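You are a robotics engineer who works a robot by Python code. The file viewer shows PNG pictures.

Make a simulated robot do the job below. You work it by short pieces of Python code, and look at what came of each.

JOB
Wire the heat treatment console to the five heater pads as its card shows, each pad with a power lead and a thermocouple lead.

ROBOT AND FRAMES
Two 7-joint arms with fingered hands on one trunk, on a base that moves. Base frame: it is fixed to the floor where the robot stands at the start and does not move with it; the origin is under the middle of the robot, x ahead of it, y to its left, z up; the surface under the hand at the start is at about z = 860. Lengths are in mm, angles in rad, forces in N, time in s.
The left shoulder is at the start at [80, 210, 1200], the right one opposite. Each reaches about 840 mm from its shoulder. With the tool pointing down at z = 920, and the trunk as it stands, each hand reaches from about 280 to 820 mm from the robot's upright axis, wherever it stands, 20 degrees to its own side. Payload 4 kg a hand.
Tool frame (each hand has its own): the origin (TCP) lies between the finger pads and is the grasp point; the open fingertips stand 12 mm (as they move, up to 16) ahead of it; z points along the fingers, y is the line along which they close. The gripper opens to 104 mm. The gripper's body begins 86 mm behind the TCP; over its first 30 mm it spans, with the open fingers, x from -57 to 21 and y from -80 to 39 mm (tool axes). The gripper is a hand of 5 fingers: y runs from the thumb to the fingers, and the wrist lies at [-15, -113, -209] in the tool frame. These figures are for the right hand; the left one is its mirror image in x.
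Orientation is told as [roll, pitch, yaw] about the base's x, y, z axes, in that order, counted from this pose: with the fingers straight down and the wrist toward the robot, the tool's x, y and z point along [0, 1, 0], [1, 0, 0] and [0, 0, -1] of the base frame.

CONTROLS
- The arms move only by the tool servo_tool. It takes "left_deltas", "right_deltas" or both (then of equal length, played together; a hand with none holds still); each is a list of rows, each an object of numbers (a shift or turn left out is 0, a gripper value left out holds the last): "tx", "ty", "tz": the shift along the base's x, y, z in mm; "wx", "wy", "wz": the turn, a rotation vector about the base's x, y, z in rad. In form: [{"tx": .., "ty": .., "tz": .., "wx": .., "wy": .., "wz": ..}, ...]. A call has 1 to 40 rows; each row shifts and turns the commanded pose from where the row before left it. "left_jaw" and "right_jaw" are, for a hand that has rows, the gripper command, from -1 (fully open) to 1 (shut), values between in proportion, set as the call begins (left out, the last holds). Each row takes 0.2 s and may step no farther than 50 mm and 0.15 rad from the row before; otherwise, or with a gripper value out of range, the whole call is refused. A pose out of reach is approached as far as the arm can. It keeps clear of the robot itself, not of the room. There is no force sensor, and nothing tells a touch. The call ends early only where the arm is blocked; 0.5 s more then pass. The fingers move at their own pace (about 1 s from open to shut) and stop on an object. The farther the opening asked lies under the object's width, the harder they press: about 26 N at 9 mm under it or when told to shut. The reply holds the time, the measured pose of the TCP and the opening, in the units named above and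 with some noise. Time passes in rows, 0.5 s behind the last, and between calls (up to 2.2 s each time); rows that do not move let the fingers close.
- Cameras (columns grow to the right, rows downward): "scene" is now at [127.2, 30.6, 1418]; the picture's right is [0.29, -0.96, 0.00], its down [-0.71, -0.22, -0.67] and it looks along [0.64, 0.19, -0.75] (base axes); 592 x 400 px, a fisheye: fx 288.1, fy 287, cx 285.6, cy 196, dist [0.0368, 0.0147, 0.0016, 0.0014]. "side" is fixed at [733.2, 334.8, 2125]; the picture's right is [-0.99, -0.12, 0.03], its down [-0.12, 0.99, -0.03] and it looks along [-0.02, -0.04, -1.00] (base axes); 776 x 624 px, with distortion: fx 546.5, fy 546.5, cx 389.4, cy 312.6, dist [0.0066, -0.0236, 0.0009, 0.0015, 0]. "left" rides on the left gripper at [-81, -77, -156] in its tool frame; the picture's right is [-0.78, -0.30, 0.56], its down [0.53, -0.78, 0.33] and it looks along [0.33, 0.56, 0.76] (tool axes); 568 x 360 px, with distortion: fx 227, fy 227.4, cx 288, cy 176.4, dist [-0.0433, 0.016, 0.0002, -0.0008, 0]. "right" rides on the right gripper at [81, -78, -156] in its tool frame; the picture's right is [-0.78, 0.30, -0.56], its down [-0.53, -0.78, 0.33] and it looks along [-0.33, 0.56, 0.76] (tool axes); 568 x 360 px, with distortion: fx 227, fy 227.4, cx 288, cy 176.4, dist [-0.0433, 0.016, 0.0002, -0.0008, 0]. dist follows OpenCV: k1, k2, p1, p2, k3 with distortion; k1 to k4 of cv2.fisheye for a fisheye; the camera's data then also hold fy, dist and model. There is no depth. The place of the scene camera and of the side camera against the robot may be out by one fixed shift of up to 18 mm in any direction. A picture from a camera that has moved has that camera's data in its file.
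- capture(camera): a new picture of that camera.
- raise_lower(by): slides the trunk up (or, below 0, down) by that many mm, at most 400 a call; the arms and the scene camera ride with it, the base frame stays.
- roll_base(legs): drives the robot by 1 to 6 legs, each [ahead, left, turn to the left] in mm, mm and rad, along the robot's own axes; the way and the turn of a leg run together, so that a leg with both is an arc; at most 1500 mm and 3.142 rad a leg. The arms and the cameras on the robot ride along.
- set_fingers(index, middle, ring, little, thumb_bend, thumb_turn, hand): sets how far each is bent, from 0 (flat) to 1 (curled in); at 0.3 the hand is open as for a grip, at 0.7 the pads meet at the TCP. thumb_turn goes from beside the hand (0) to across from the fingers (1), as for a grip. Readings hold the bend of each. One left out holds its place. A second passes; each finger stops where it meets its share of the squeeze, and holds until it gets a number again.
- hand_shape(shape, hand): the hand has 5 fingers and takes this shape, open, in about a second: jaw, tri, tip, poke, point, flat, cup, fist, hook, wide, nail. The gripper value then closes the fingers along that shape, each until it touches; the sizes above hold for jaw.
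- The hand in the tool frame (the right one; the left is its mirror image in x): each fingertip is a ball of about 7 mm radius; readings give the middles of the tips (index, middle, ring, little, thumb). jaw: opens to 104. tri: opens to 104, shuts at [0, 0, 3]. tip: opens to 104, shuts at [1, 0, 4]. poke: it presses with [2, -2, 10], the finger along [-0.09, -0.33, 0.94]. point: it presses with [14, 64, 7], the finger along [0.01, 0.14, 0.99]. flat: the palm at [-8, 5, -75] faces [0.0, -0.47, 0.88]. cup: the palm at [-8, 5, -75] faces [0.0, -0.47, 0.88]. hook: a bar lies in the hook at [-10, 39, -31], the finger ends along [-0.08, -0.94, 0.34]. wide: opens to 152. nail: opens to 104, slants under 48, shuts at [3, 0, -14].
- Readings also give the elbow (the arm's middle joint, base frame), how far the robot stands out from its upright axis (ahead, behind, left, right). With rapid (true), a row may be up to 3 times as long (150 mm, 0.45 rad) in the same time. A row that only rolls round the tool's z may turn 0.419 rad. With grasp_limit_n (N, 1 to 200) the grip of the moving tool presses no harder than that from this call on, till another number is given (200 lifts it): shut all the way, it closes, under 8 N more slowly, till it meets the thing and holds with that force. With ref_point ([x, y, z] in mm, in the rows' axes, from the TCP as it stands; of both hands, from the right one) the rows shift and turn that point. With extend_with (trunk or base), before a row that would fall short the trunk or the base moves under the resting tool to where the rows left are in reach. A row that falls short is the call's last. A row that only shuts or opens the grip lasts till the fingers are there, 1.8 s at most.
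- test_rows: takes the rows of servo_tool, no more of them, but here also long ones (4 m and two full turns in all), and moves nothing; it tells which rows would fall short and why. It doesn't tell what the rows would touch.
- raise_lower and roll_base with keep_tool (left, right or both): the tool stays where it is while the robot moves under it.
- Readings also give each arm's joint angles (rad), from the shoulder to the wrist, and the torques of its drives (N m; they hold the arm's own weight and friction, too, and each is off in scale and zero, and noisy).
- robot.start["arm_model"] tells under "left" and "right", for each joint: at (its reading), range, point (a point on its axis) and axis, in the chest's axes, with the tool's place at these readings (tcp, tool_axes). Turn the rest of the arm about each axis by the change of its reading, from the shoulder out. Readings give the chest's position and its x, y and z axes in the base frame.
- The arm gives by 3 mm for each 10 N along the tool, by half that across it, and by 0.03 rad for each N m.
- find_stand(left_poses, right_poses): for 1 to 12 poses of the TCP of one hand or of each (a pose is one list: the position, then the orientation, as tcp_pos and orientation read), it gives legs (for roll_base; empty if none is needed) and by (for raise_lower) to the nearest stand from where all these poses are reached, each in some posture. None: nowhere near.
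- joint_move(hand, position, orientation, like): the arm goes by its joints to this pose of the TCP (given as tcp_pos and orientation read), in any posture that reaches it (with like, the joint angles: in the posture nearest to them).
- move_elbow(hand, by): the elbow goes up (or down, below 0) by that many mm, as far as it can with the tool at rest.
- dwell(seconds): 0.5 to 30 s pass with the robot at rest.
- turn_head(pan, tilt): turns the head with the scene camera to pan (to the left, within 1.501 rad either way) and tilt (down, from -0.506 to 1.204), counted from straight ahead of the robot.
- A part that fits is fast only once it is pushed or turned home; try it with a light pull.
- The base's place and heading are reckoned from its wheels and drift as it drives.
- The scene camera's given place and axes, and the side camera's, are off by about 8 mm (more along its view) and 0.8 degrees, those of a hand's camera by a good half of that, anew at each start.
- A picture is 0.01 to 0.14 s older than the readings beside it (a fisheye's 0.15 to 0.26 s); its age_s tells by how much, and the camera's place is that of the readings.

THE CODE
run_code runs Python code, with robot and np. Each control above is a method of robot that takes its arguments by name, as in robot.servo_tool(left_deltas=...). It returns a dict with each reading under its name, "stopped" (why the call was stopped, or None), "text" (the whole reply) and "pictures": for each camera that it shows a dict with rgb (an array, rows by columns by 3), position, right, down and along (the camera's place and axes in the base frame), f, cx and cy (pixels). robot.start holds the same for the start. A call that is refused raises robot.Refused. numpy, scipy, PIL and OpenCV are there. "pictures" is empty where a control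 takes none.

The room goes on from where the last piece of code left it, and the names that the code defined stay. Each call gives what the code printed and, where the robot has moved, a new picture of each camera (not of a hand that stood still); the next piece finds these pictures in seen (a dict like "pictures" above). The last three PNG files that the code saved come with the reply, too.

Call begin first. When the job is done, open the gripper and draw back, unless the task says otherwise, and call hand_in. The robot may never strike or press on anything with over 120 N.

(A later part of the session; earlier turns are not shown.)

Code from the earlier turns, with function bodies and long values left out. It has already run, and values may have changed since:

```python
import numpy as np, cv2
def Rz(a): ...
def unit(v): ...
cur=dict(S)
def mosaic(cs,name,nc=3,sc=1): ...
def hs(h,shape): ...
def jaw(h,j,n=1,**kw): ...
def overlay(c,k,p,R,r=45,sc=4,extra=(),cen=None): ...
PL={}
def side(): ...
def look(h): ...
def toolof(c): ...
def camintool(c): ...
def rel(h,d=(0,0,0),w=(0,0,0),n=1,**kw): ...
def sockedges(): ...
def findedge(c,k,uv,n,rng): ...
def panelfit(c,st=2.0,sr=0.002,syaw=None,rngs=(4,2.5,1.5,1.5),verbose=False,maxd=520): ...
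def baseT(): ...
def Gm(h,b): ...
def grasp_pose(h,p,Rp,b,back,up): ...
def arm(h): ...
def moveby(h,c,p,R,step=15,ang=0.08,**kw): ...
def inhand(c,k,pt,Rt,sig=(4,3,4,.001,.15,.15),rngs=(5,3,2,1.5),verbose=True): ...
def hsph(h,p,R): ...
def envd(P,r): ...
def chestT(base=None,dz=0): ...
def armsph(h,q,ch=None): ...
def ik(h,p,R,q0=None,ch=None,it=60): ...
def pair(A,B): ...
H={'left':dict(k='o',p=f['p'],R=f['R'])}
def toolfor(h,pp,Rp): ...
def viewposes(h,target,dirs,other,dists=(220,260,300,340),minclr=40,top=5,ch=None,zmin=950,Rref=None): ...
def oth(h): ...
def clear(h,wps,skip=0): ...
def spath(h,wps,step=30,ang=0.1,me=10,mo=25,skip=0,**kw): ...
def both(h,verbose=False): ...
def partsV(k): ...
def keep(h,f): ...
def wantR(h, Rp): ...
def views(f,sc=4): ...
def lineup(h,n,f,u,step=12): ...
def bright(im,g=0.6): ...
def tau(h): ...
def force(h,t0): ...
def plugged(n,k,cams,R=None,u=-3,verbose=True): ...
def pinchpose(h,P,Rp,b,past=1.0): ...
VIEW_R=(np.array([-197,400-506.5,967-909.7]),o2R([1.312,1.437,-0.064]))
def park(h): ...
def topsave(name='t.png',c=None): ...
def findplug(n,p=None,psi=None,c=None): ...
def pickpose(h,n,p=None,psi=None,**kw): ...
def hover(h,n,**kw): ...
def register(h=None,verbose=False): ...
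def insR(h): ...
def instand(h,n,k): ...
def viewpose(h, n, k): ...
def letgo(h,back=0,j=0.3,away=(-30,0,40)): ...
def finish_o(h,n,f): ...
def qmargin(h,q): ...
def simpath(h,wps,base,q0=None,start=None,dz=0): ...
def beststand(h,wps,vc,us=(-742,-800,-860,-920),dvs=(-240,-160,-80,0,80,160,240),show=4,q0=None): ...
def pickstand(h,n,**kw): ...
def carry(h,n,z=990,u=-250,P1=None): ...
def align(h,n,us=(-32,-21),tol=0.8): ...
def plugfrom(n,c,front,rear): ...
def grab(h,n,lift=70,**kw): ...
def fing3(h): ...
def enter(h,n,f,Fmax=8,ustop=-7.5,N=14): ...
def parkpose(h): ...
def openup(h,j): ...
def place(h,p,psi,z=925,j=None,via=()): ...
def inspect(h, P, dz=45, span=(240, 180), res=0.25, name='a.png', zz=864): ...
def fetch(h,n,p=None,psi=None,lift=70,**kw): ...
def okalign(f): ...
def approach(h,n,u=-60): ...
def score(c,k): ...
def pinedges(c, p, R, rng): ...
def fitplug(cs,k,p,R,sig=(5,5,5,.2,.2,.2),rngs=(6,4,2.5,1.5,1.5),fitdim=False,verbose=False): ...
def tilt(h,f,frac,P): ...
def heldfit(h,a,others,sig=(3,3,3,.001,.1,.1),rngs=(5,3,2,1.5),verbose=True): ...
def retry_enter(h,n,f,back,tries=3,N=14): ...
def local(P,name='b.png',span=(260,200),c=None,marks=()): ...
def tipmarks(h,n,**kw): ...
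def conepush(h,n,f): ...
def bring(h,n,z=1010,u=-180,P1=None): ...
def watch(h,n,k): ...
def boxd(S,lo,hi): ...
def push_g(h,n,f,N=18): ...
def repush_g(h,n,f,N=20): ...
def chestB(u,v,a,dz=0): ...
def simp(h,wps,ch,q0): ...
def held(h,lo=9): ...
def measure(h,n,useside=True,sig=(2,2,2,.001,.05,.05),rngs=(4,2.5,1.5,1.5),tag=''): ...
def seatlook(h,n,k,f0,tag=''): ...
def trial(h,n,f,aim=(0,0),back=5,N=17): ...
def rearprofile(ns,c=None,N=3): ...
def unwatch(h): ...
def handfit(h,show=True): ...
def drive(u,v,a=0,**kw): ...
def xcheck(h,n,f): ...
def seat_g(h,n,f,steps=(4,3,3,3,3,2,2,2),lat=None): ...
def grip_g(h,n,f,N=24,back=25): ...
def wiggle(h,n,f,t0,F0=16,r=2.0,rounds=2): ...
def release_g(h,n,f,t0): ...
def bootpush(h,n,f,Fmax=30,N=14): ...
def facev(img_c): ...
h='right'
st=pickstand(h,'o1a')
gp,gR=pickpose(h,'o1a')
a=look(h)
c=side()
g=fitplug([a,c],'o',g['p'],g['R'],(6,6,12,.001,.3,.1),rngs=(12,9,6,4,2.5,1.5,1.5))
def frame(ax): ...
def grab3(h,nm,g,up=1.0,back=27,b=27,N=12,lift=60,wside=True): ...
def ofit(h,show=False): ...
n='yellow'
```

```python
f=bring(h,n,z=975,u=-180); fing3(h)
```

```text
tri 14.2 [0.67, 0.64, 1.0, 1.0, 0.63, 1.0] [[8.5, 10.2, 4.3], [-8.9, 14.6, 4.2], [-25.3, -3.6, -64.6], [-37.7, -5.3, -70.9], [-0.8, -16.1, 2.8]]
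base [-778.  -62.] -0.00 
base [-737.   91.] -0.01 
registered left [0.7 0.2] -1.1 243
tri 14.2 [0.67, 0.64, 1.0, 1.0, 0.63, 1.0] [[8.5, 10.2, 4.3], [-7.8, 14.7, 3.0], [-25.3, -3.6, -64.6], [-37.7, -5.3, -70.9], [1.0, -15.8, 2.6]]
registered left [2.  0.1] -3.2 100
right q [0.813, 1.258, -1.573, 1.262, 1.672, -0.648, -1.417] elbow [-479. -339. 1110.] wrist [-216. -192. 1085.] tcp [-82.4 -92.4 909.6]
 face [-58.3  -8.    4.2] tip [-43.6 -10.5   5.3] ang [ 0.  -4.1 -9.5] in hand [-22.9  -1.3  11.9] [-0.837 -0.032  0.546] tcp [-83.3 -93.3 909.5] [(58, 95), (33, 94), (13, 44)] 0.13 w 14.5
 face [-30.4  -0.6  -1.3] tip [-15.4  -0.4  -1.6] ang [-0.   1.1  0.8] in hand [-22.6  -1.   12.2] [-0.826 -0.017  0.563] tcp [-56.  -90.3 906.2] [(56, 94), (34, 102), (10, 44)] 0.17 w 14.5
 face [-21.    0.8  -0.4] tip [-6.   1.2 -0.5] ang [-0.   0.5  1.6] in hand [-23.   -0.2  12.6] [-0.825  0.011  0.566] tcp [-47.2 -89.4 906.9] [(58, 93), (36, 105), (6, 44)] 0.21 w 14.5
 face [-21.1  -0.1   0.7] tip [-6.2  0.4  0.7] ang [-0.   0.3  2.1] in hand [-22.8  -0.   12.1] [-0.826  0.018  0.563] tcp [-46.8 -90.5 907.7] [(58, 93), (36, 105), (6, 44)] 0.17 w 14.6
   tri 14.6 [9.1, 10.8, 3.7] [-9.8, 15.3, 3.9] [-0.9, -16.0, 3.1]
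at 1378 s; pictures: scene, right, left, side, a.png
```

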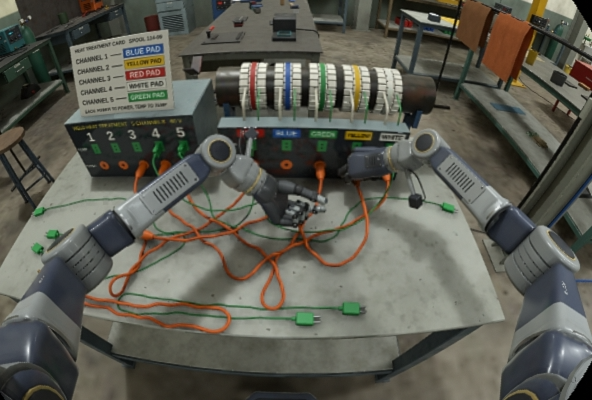

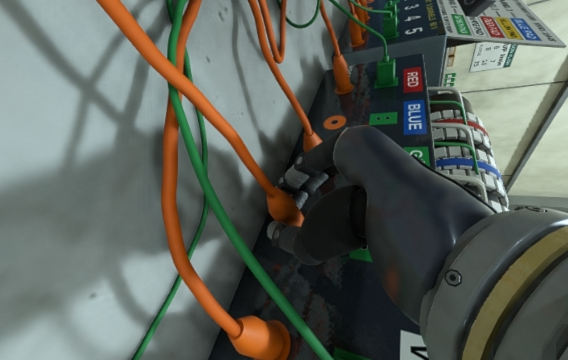

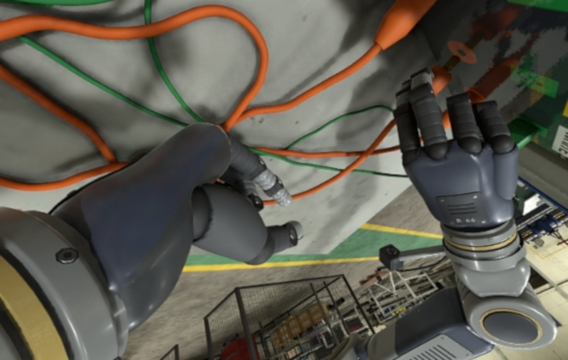

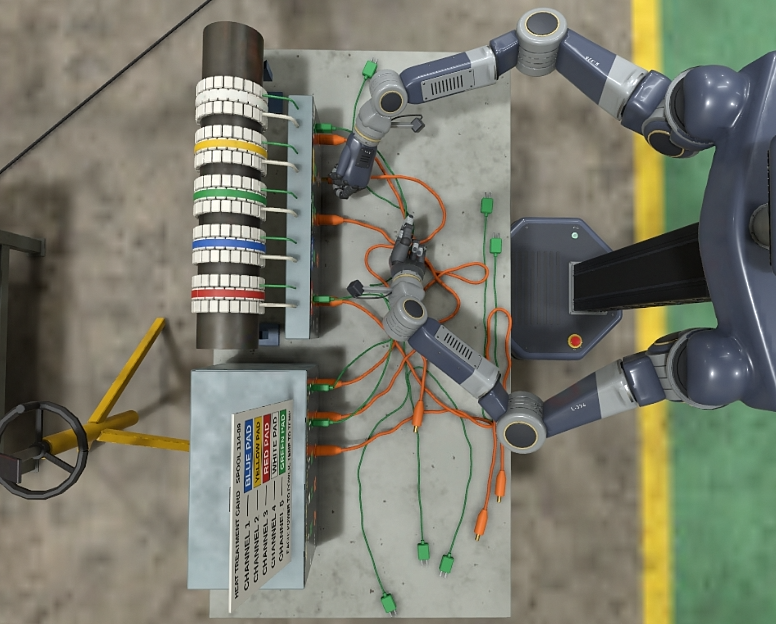

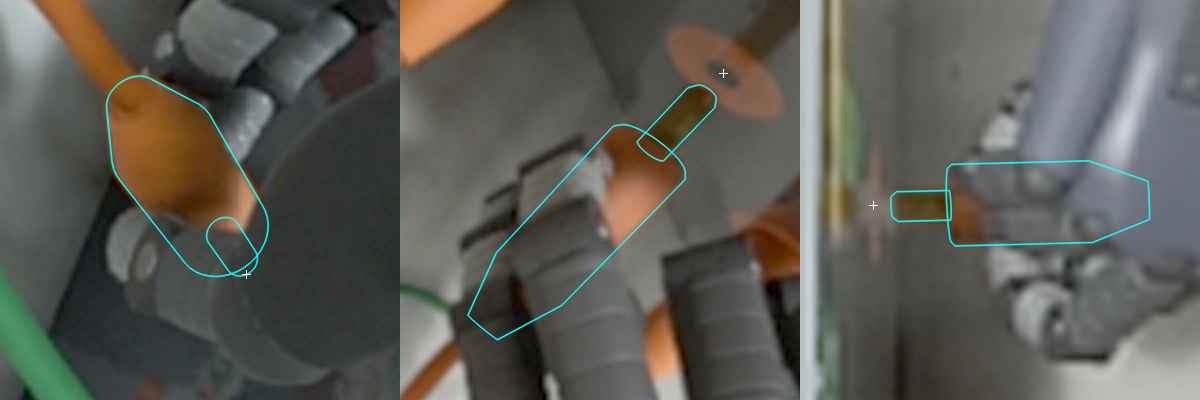

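```python
okalign(f); f=finish_o(h,n,f)
```

```text
face [-13.9   0.    0.1] tip [1.1 0.3 0.2] ang [-0.  -0.4  0.8] in hand [-22.9  -0.6  12.4] [-0.833 -0.004  0.554] tcp [-39.8 -89.8 907.2] [(56, 94), (30, 108), (3, 44)] 0.17 w 13.0
  F [-0.3 -1.1  1.2]
 face [-11.5  -0.   -0.2] tip [ 3.5 -0.2  0.3] ang [ 0.  -1.7 -0.8] in hand [-22.4  -0.9  11.6] [-0.845 -0.033  0.534] tcp [-36.6 -89.6 906.7] [(57, 96), (28, 109), (0, 44)] 0.16 w 13.9
  F [ 3.6 -1.   0.7]
 face [-8.7  0.4 -0.6] tip [ 6.3  0.4 -0.3] ang [ 0.  -1.2 -0.2] in hand [-21.9  -0.1  12.1] [-0.841 -0.022  0.54 ] tcp [-33.6 -89.9 906.9] [(56, 95), (20, 109), (0, 44)] 0.12 w 13.9
  F [ 5.  -1.   0.9]
 face [-6.3  0.2 -0.7] tip [ 8.7  0.2 -0.4] ang [ 0.  -1.1 -0.3] in hand [-22.1   0.1  12.4] [-0.841 -0.025  0.54 ] tcp [-31.5 -90.3 907.1] [(55, 95), (16, 110), (1, 44)] 0.17 w 14.0
  F [ 5.3 -1.5  3.9]
let go face [-6.3 -0.4 -0.3] axis [-0.2  0.6] tcp [-70.8 -89.6 949.3] [(48, 77), (93, 110), (36, 44)] 0.12 w 35.1
 face [-6.8 -0.   0.1] axis [-0.3  2.3] tcp [-54.4 -89.8 911.3] [(25, 78), (73, 110), (32, 44)] 0.09 w 11.3
  F [13.3  0.  -0.2]
 face [-1.5  0.   0. ] axis [-0.7  1.4] tcp [-48.7 -89.5 912. ] [(25, 78), (69, 112), (28, 44)] 0.12 w 11.3
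  F [13.6 -1.   1.2]
 face [-1.  -0.   0.3] axis [-0.3  1.1] tcp [-48.1 -89.9 912.7] [(25, 78), (68, 113), (28, 44)] 0.10 w 11.5
  F [20.5 -0.8 -0.1]
  pull -5.9 N
free face [-0.2 -0.4 -0.2] axis [-0.1  0.3] tcp [-81.4 -90.9 953. ] [(42, 66), (88, 112), (36, 44)] 0.08 w 36.0
{(3, 'o'): 'o4', ('red', 'o'): 'o4b', (4, 'o'): 'o2b', ('white', 'o'): 'o2a', (5, 'o'): 'o3a', ('green', 'o'): 'o3b', (5, 'g'): 'g1a', ('red', 'g'): 'g4a', (4, 'g'): 'g2a', ('white', 'g'): 'g2b', ('yellow', 'o'): 'o1a'}
at 1400 s; pictures: scene, right, side, a.png
```

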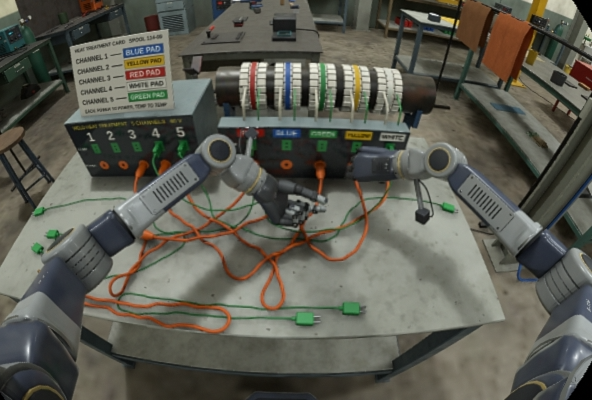

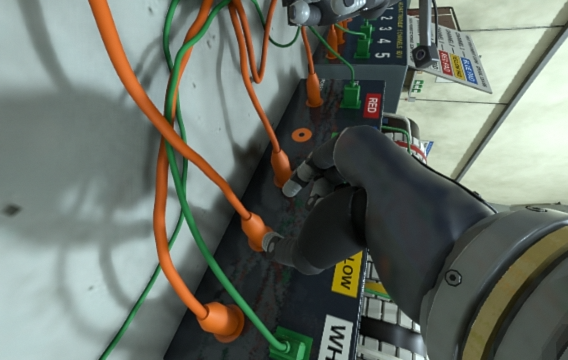

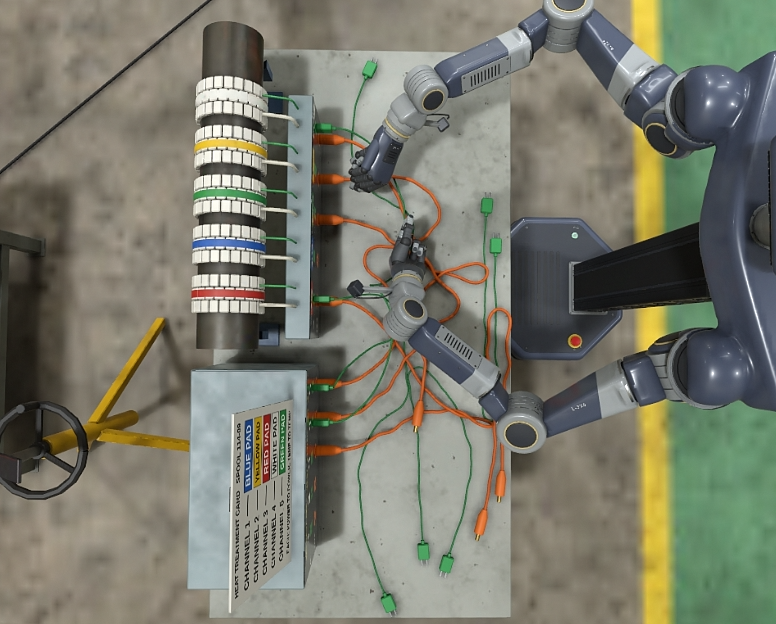

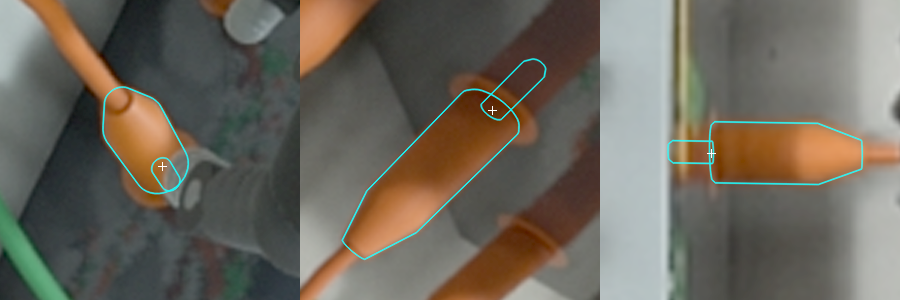

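```python
park('left'); park('right'); topsave(); h='left'; c=side()
g=fitplug([c],'o',np.array([-226,455,878.]),Rz(np.radians(88)),(8,8,.01,.001,.01,.1),rngs=(5,3,2,1.5,1.5)); print(g['p'],g['R'][:,0],g['n'],g['med'])
PL['o1b']['T']=(g['p'],np.arctan2(g['R'][1,0],g['R'][0,0])); local((-226,430),span=(240,160),c=c,marks=tipmarks(h,'o1b'))
st=pickstand(h,'o1b'); drive(*st); register(h)
hs(h,'tri'); jaw(h,0.25); gp,gR=pickpose(h,'o1b'); spath(h,[(gp+[0,0,120],gR),(gp+[0,0,55],gR)],35,0.12)
a=look(h); g=fitplug([a,c],'o',g['p'],g['R'],(6,6,12,.001,.3,.1),rngs=(12,9,6,4,2.5,1.5,1.5)); print(g['p'],g['R'][:,0],g['n'],g['med'])
mosaic([bright(overlay(a,'o',g['p'],g['R'],70,4)),bright(overlay(c,'o',g['p'],g['R'],28,10))],'a.png',2)
```

```text
[-222.362  456.046  877.99 ] [ 0.161  0.987 -0.   ] [(38, 44)] 0.0506461537299903
  stand -800 155 margin 0.53 [ 0.85  1.28 -1.77  1.59  0.49 -1.17  0.72]
  stand -860 155 margin 0.68 [ 0.7   1.29 -1.7   1.32  0.56 -1.07  0.62]
base [-800.  154.] -0.00 
registered left [-1.3  1. ] -0.4 288
[-222.034  456.833  881.152] [0.17  0.985 0.019] [(79, 90), (39, 44)] 0.1092848367153731
at 1416 s; pictures: scene, right, left, side, t.png, b.png, a.png
```

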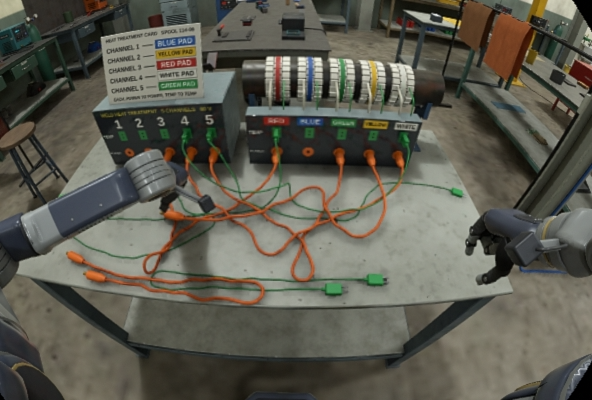

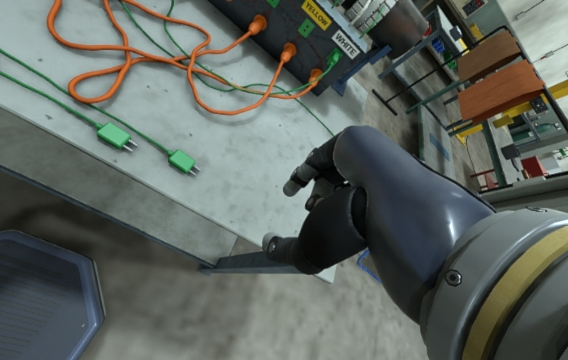

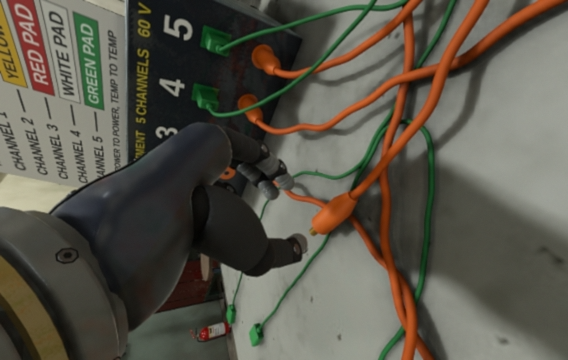

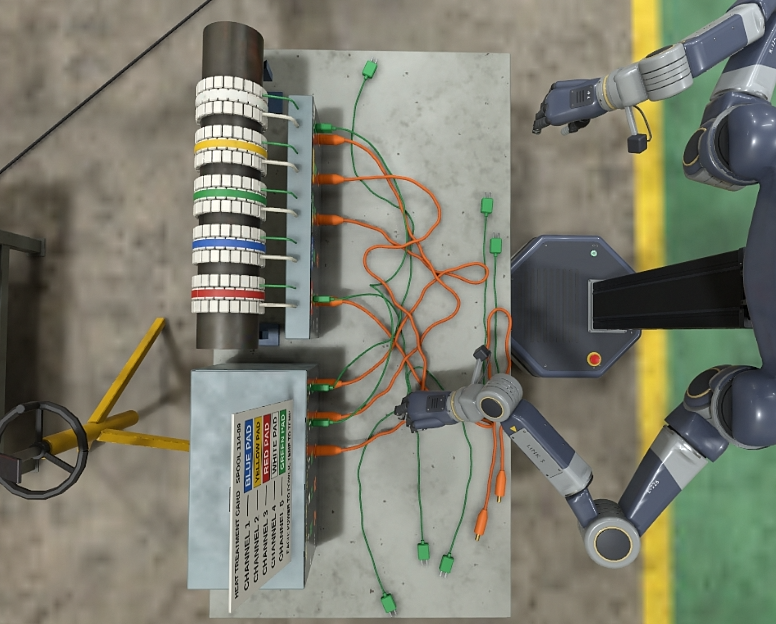

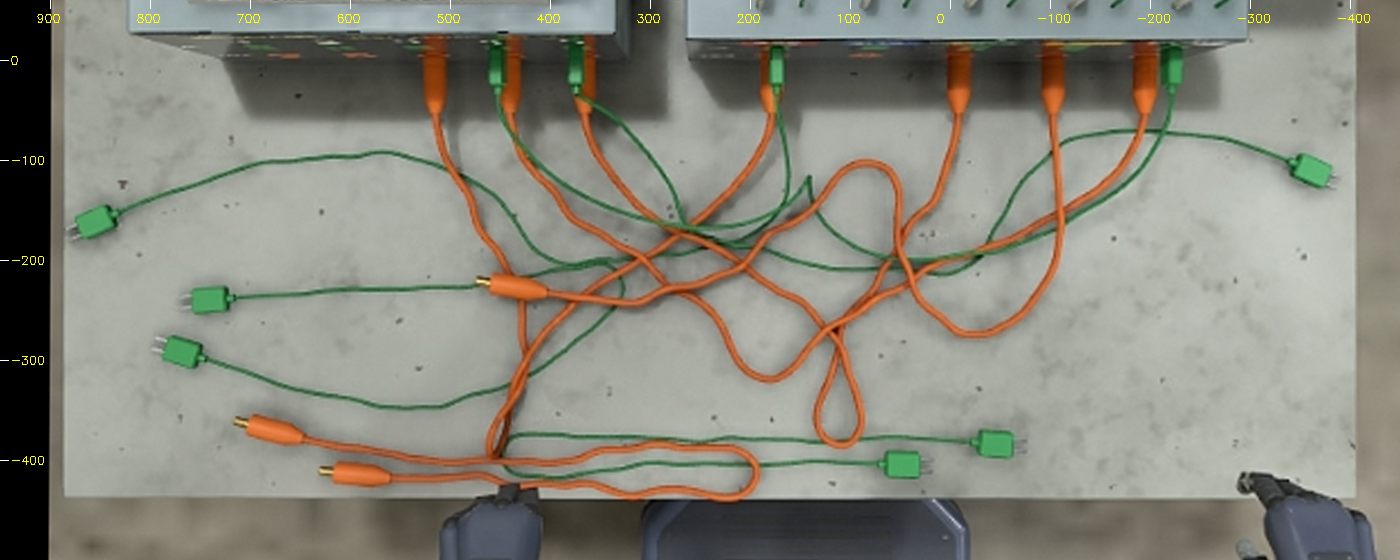

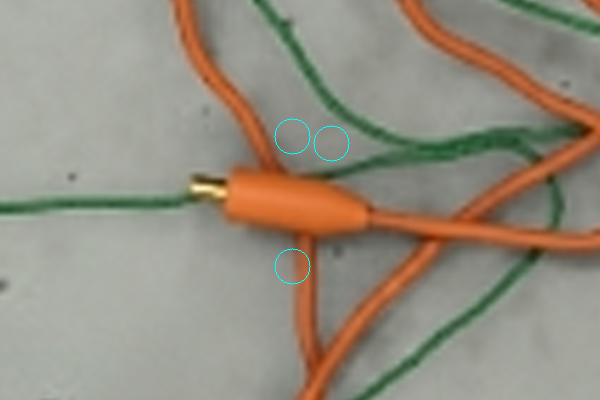

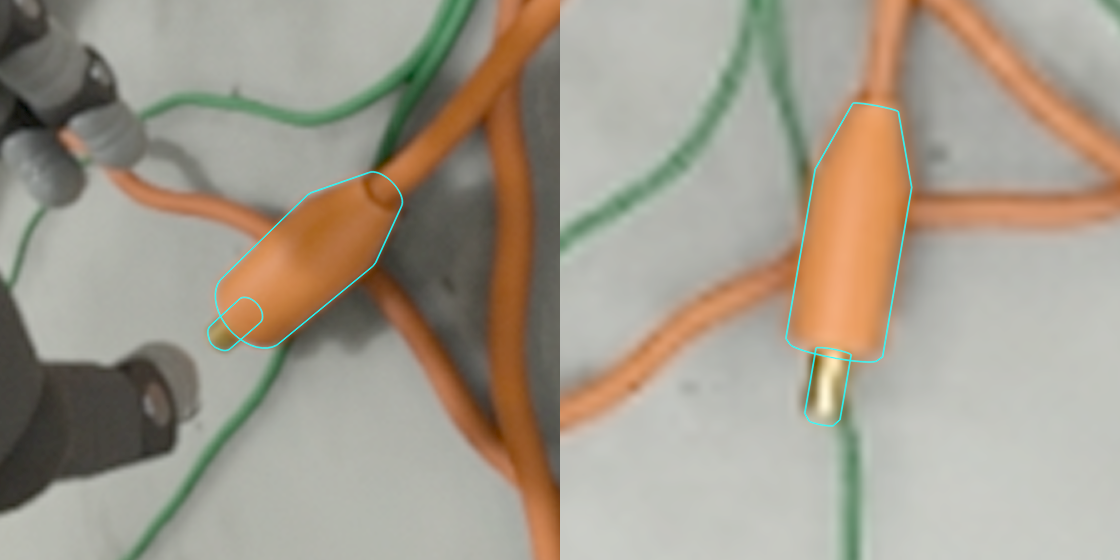

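```python
grab3(h,'o1b',g,up=1.0,lift=70); n=2
drive(-760,330,keep_tool=h); register('right'); held(h)
for P,ps in (((-185,560,965),70),((-150,650,970),60),((-130,625,970),30),((-130,585,965),0)):
    spath(h,[toolfor(h,np.array(P,float),Rz(np.radians(ps)))],15,0.06); held(h); ofit(h,True)
topsave(); arm(h)
```

```text
own [-222.1  457.4  880.2] [0.18 0.98 0.02] [(71, 91)] 0.10
  own [-222.   457.6  880.3] [0.17 0.98 0.02] [(84, 96)] 0.12
  tcp off [ 0.4  0.  -0.4] in hand [23.3  0.1 13.5]
   tri 15.7 [-7.7, 7.0, 2.4] [9.0, 10.0, 0.6] [-1.1, -5.8, -1.4]
   in hand [25.   1.9 16.7] [0.88 0.02 0.48] [(0, 97)] 9.00 ray corr 4.1 tips along [-35. -22. -32.] above axis [-3.1  6.5  3.2] w 15.7
   tri 4.4 [-9.1, 5.7, 3.9] [8.7, 5.3, 3.0] [-0.9, -6.2, 1.3]
Traceback (most recent call last):
  File "code149", line 1, in <module>
    grab3(h,'o1b',g,up=1.0,lift=70); n=2
    ~~~~~^^^^^^^^^^^^^^^^^^^^^^^^^^
  File "code144", line 17, in grab3
    rel(h,[0,0,15],n=3); rel(h,[0,0,lift-15],n=3); fing3(h); held(h); ofit(h)
                                                             ~~~~^^^
  File "code114", line 8, in held
    elif cur[h+'_gripper_width']<lo: raise RuntimeError('plug lost, opening %.1f'%cur[h+'_gripper_width'])
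                                     ^^^^^^^^^^^^^^^^^^^^^^^^^^^^^^^^^^^^^^^^^^^^^^^^^^^^^^^^^^^^^^^^^^^^^
RuntimeError: plug lost, opening 4.4
at 1423 s; pictures: scene, left, side
```

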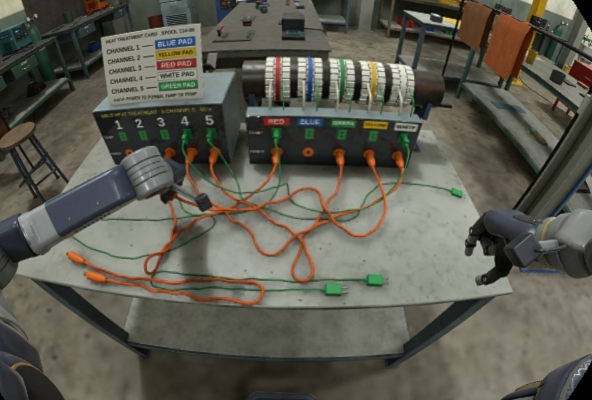

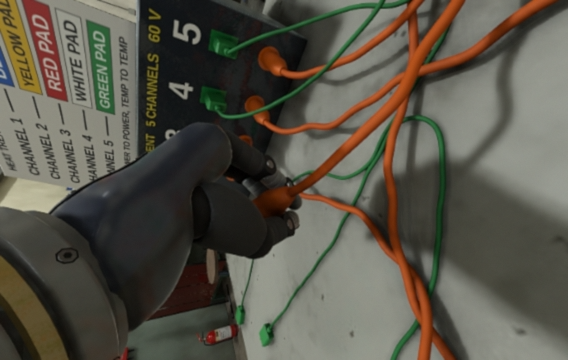

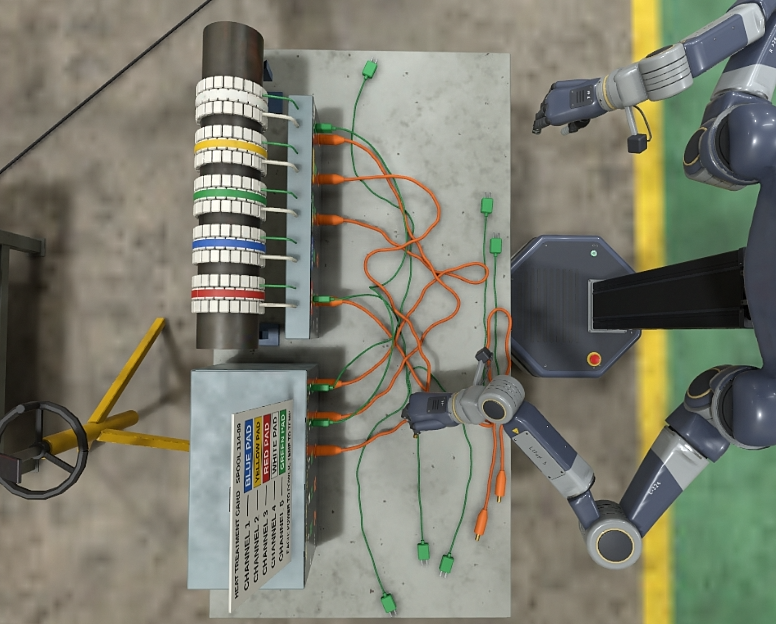

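```python
rel(h,[0,0,-69],n=8); jaw(h,0.75,2,grasp_limit_n=200); jaw(h,0.55,2); jaw(h,0.2,2); rel(h,[0,0,20],n=3); rel(h,[0,0,35],n=3)
a=look(h); g2_=fitplug([a],'o',g['p'],g['R'],(8,8,3,.001,.1,.2),rngs=(12,9,6,4,2.5,1.5,1.5)); print(g2_['p'],g2_['R'][:,0],g2_['n'],g2_['med'])
mosaic([bright(overlay(a,'o',g2_['p'],g2_['R'],70,4))],'a.png',2)
```

```text
[-228.016  466.694  876.438] [ 0.131  0.991 -0.037] [(76, 89)] 0.0599015896128529
at 1431 s; pictures: scene, left, side, a.png
```

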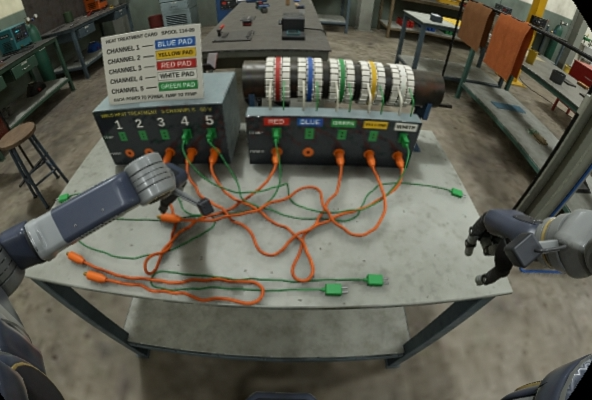

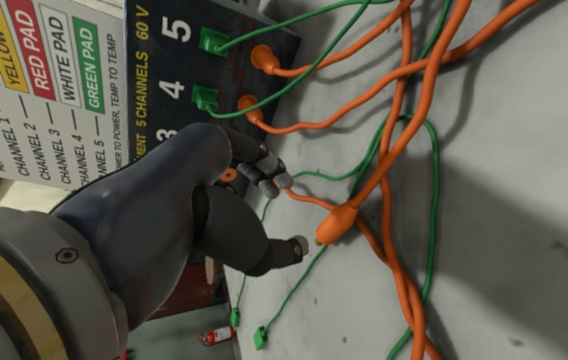

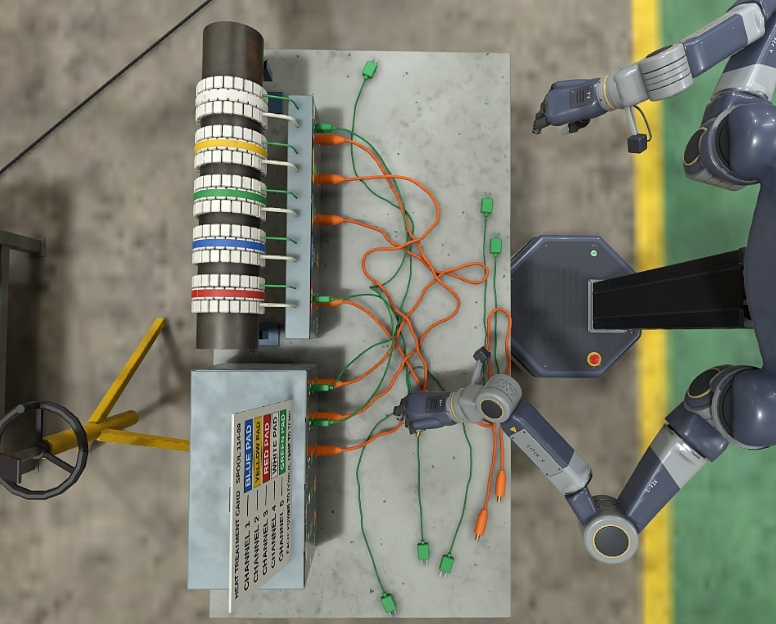

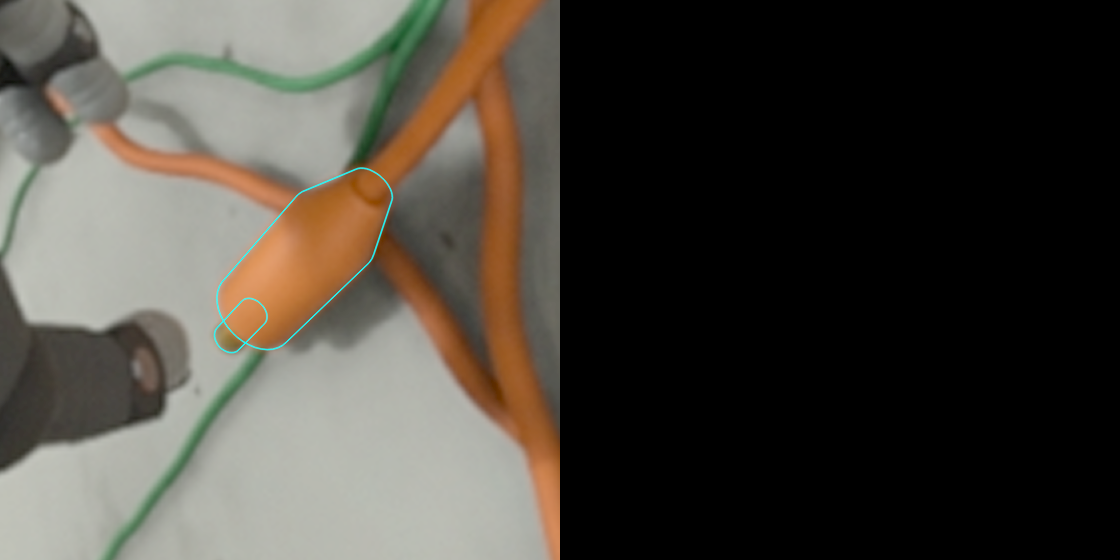

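```python
grab3(h,'o1b',g2_,up=2.8,lift=70,N=11); n=2
drive(-760,330,keep_tool=h); register('right'); held(h)
for P,ps in (((-185,560,965),70),((-150,650,970),60),((-130,625,970),30),((-130,585,965),0)):
    spath(h,[toolfor(h,np.array(P,float),Rz(np.radians(ps)))],15,0.06); held(h); ofit(h,True)
topsave(); arm(h)
```

```text
own [-227.9  467.5  876.2] [ 0.13  0.99 -0.03] [(77, 90)] 0.12
  own [-228.1  467.7  875.7] [ 0.12  0.99 -0.02] [(85, 96)] 0.08
  tcp off [ 0.5 -0.5 -0.7] in hand [23.4 -0.3 14.5]
   tri 16.7 [-8.6, 13.4, 4.6] [8.8, 17.3, 3.7] [0.5, -14.9, 2.0]
   in hand [20.2  3.  10. ] [0.86 0.1  0.49] [(63, 91)] 0.20 ray corr -7.7 tips along [-27. -12. -23.] above axis [-8.8  0.7 -3.8] w 16.7
   tri 16.0 [-9.8, 12.0, 4.1] [8.8, 17.3, 3.7] [0.5, -14.9, 2.0]
   in hand [20.4  3.8 10.2] [0.86 0.13 0.49] [(66, 89)] 0.20 ray corr -9.2 tips along [-28. -11. -24.] above axis [-8.8  1.  -4. ] w 16.0
base [-759.  327.] -0.01 
registered right [ 2.4 -0.7] 0.2 253
   in hand [20.2  3.2  9.6] [0.86 0.13 0.49] [(67, 90)] 0.21 ray corr -9.6 tips along [-27. -11. -24.] above axis [-9.1  1.3 -5.4] w 15.6
   in hand [20.   3.2  9.4] [0.86 0.13 0.49] [(70, 90)] 0.23 ray corr -9.7 tips along [-27. -11. -23.] above axis [-9.2  1.2 -5.4] w 15.6
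   in hand [19.8  3.1  8.8] [0.87 0.13 0.48] [(77, 90)] 0.29 ray corr -11.5 tips along [-27. -10. -23.] above axis [-9.2  1.  -5.4] w 15.6
   in hand [19.5  3.6  8.4] [0.87 0.13 0.48] [(74, 90)] 0.35 ray corr -12.1 tips along [-26. -10. -22.] above axis [-9.5  0.5 -5.8] w 15.5
left q [1.021, 1.333, -1.415, 1.342, 1.787, -1.005, -1.44] elbow [-538.  792. 1124.] wrist [-260.  685. 1158.] tcp [-155.3  584.5  966.9]
at 1450 s; pictures: scene, right, left, side, a.png, b.png, t.png
```

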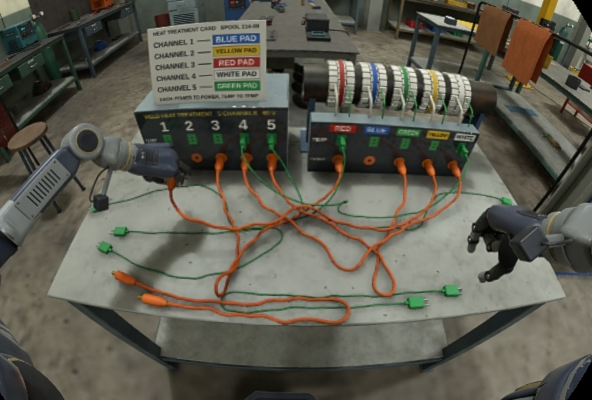

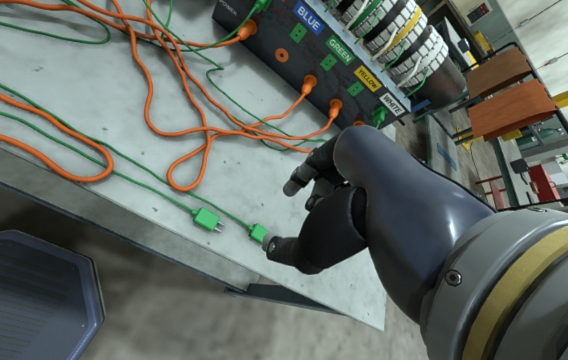

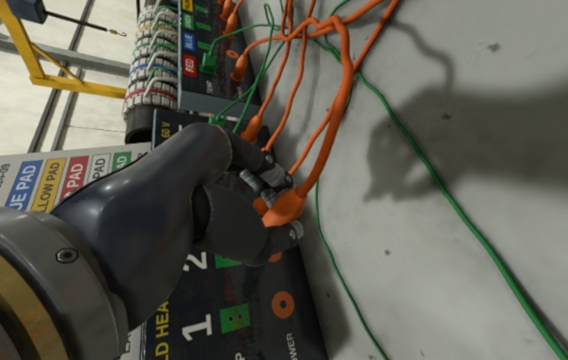

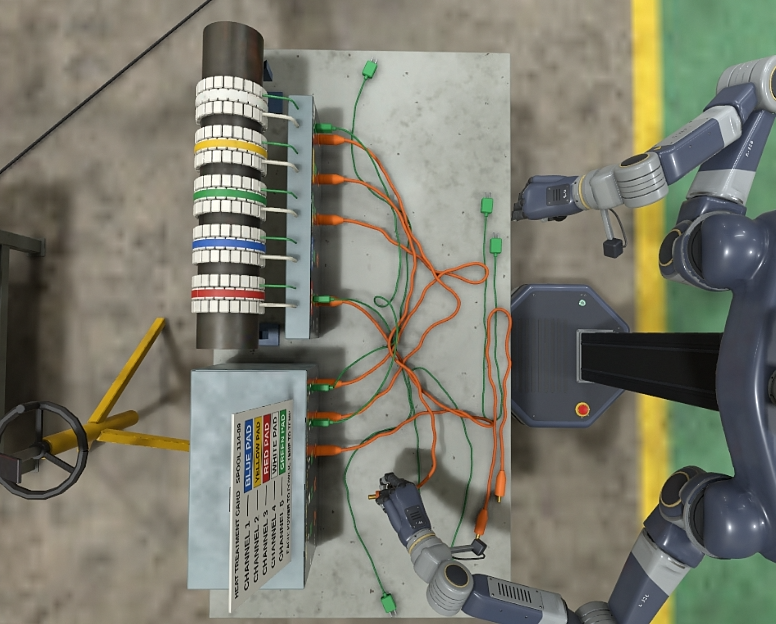

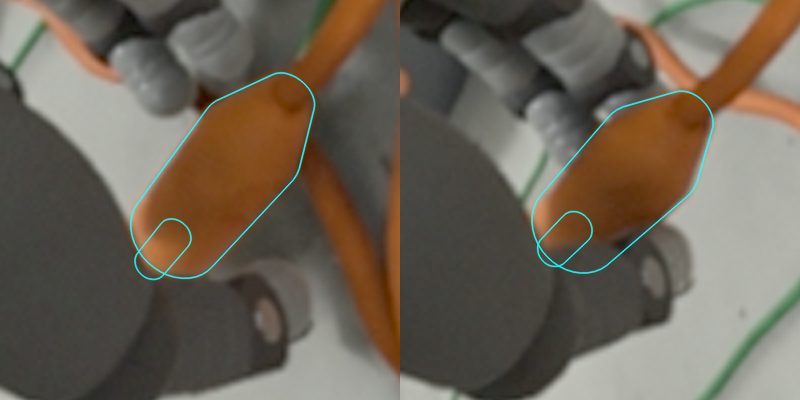

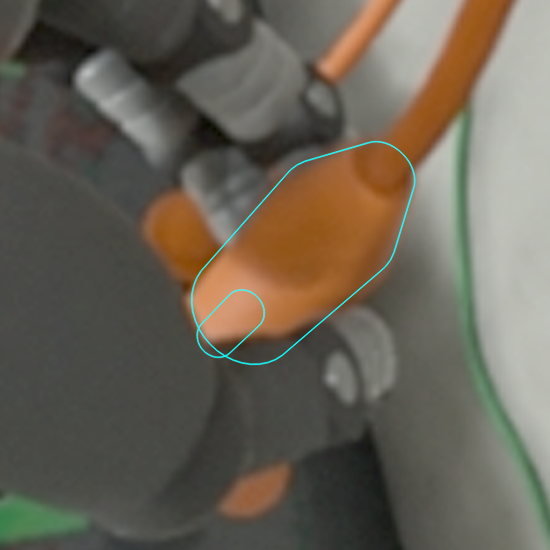

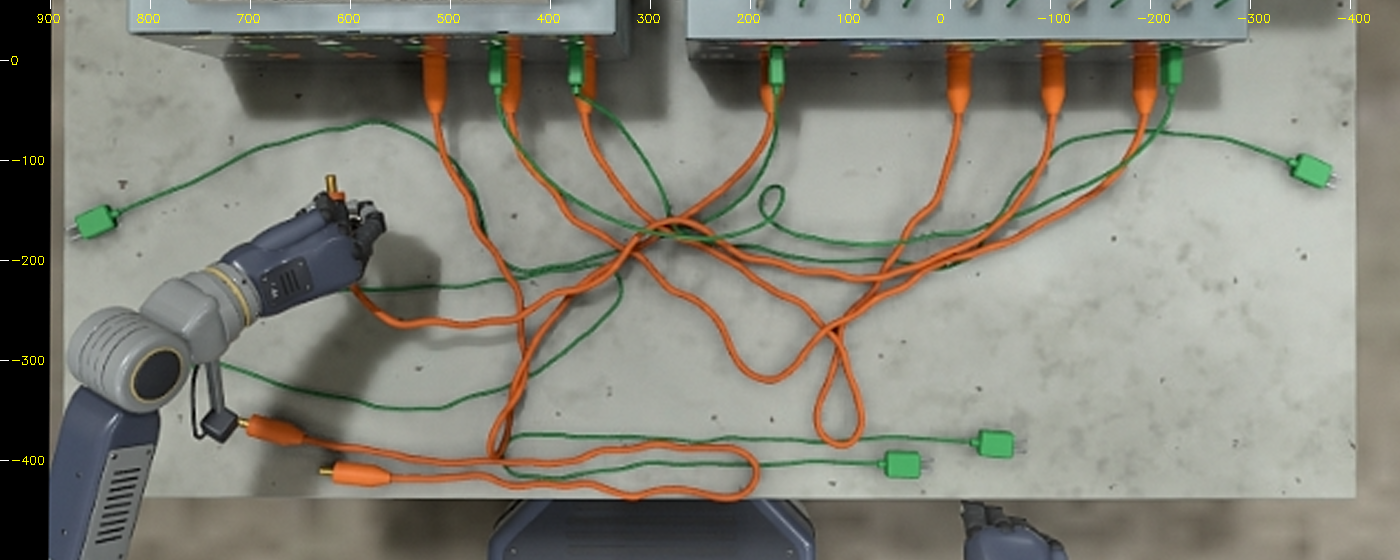

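```python
VIEW_R=(np.array([-197.,-106.5,80.]),VIEW_R[1])
f=bring(h,n,z=965,u=-130); fing3(h)
```

```text
tri 15.5 [0.65, 0.63, 1.0, 1.0, 0.63, 1.0] [[-9.8, 12.0, 4.1], [9.1, 17.8, 3.4], [25.4, -4.9, -65.9], [37.4, -4.4, -71.5], [-0.4, -15.5, 2.7]]
base [-743.  408.] -0.01 
registered right [-1.5 -3. ] 4.5 240
tri 15.5 [0.65, 0.62, 1.0, 1.0, 0.63, 1.0] [[-9.8, 12.0, 4.1], [9.4, 16.5, 3.5], [25.4, -4.9, -65.9], [37.4, -4.4, -71.5], [0.2, -15.3, 2.4]]
registered right [1.6 0.4] 1.0 131
left q [0.73, 1.26, -1.464, 1.136, 1.698, -0.838, -1.396] elbow [-463.  814. 1108.] wrist [-194.  680. 1101.] tcp [-87.2 580.9 908.3]
 face [-61.3   4.    1.8] tip [-46.4   5.3   2.4] ang [ 0.  -2.1  5. ] in hand [24.8  1.3 11.2] [0.89  0.043 0.454] tcp [-88.3 580.2 909.2] [(66, 98), (29, 87), (6, 45)] 0.16 w 13.7
 face [-31.8   0.1   0.1] tip [-16.8   0.2  -0.1] ang [0.  0.7 0.2] in hand [24.8  1.2 11.5] [0.885 0.042 0.463] tcp [-59.1 578.6 908.8] [(65, 97), (28, 94), (0, 45)] 0.14 w 13.7
 face [-21.4  -0.8   0. ] tip [-6.4 -0.9 -0.2] ang [ 0.   0.8 -0.3] in hand [24.   1.1 11.2] [0.881 0.04  0.472] tcp [-47.8 577.9 908.6] [(64, 97), (25, 96), (0, 45)] 0.13 w 14.4
 face [-21.2   0.6   0.5] tip [-6.2  0.5  0.3] ang [ 0.   0.6 -0.4] in hand [24.1  1.4 11.2] [0.882 0.044 0.469] tcp [-47.8 579.5 909. ] [(63, 97), (26, 96), (1, 45)] 0.18 w 14.4
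   tri 14.4 [-8.5, 12.4, 3.8] [9.4, 16.5, 3.5] [0.7, -15.0, 2.8]
at 1466 s; pictures: scene, right, left, side, a.png
```

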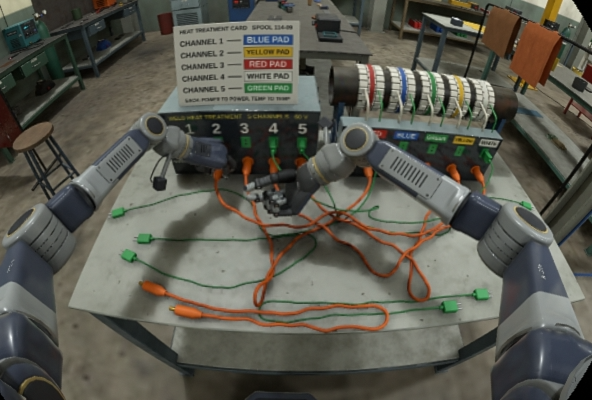

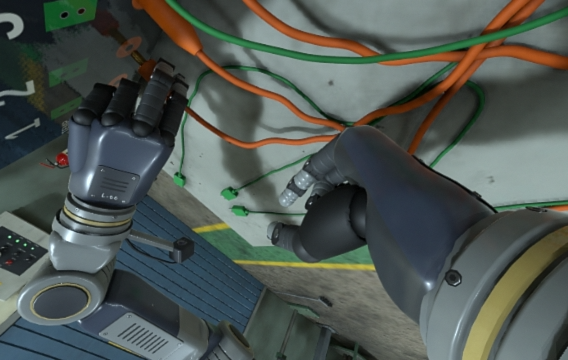

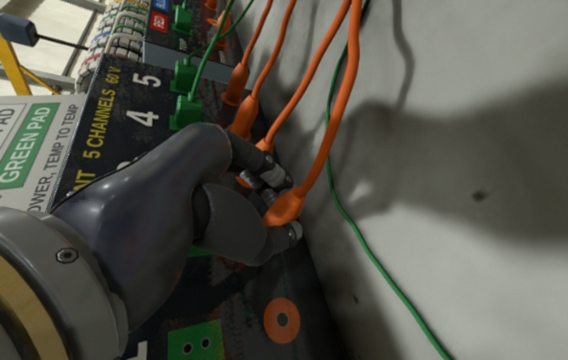

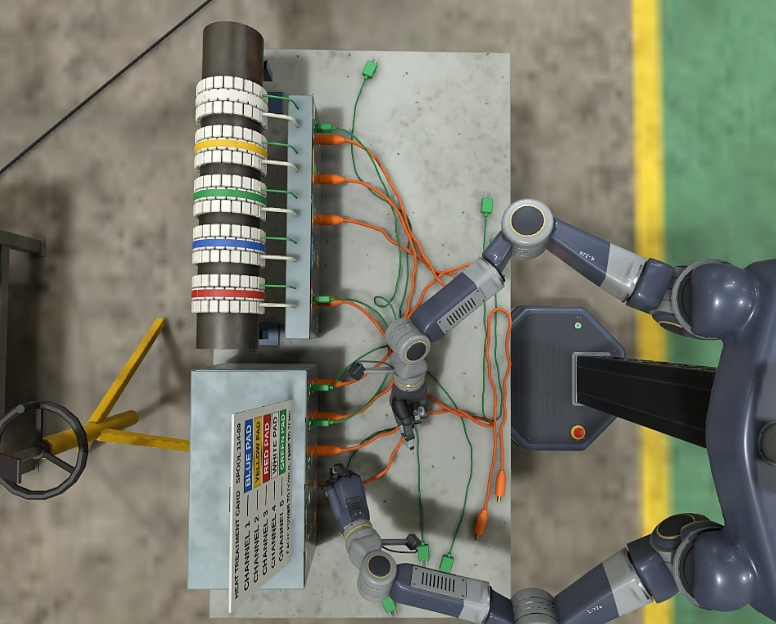

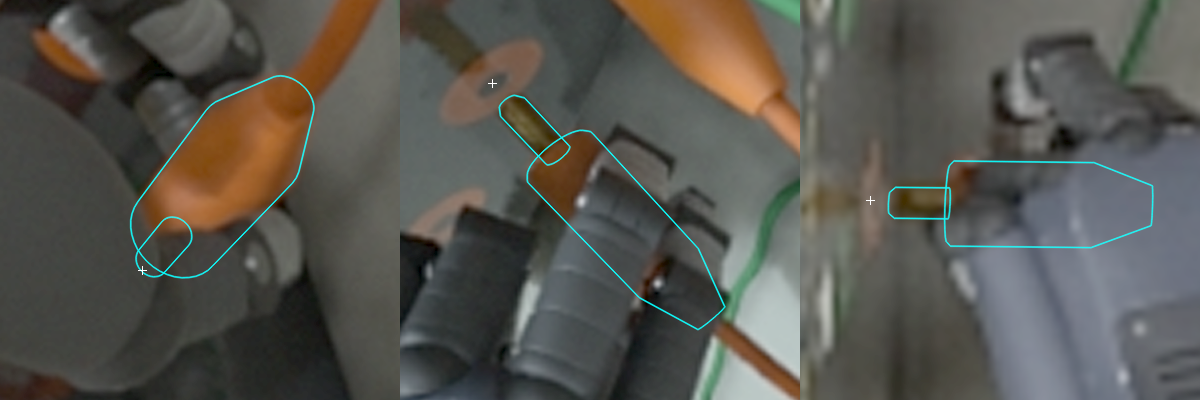

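```python
okalign(f); f=finish_o(h,n,f)
```

```text
face [-13.3   0.1   0.1] tip [1.7 0.  0.1] ang [-0.   0.1 -0.3] in hand [24.   1.1 11. ] [0.886 0.042 0.462] tcp [-39.7 578.8 908.5] [(62, 98), (25, 99), (0, 45)] 0.12 w 14.4
  F [-0.4  0.9  1.6]
 face [-11.1  -0.4   0.1] tip [3.9 0.1 0.3] ang [-0.  -0.9  1.6] in hand [23.7  0.7  9.9] [0.896 0.005 0.444] tcp [-36.7 578.  907.7] [(62, 100), (24, 100), (0, 45)] 0.13 w 15.6
  F [3.7 1.7 2.3]
 face [-7.1 -0.4  0.2] tip [ 7.9 -0.   0.4] ang [ 0.  -0.6  1.6] in hand [23.8  1.  10.3] [0.894 0.006 0.448] tcp [-33.  578.1 908.2] [(61, 100), (25, 101), (0, 45)] 0.13 w 15.6
  F [3.3 1.  1.3]
let go face [-7.3 -0.9  0.2] axis [1.2 1.2] tcp [-72.7 577.7 950.5] [(48, 79), (95, 101), (34, 45)] 0.07 w 36.4
 face [-7.1 -1.2  0.3] axis [2.1 2.7] tcp [-55.3 577.3 911.9] [(25, 81), (77, 101), (32, 45)] 0.08 w 12.5
  F [13.7 -0.5 -1.9]
 face [-6.9 -1.3  0.5] axis [1.9 2.7] tcp [-53.8 577.3 912.9] [(24, 82), (77, 101), (30, 45)] 0.08 w 12.9
  F [22.   0.7  0.1]
 face [-0.9 -0.8  0.6] axis [0.4 1.1] tcp [-48.3 579.  914.2] [(24, 80), (66, 103), (25, 45)] 0.10 w 12.9
  F [17.6  1.   0.6]
 face [-0.1 -0.8  0.5] axis [0.  0.9] tcp [-47.6 579.1 914.5] [(24, 80), (70, 103), (25, 45)] 0.07 w 13.0
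  F [24.9 -0.  -0.7]
  pull -4.9 N
free face [-0.4 -0.1  0.1] axis [0.5 0.6] tcp [-81.5 580.4 953.1] [(43, 68), (82, 103), (38, 45)] 0.07 w 38.5
{(3, 'o'): 'o4', ('red', 'o'): 'o4b', (4, 'o'): 'o2b', ('white', 'o'): 'o2a', (5, 'o'): 'o3a', ('green', 'o'): 'o3b', (5, 'g'): 'g1a', ('red', 'g'): 'g4a', (4, 'g'): 'g2a', ('white', 'g'): 'g2b', ('yellow', 'o'): 'o1a', (2, 'o'): 'o1b'}
at 1489 s; pictures: scene, left, side, a.png
```

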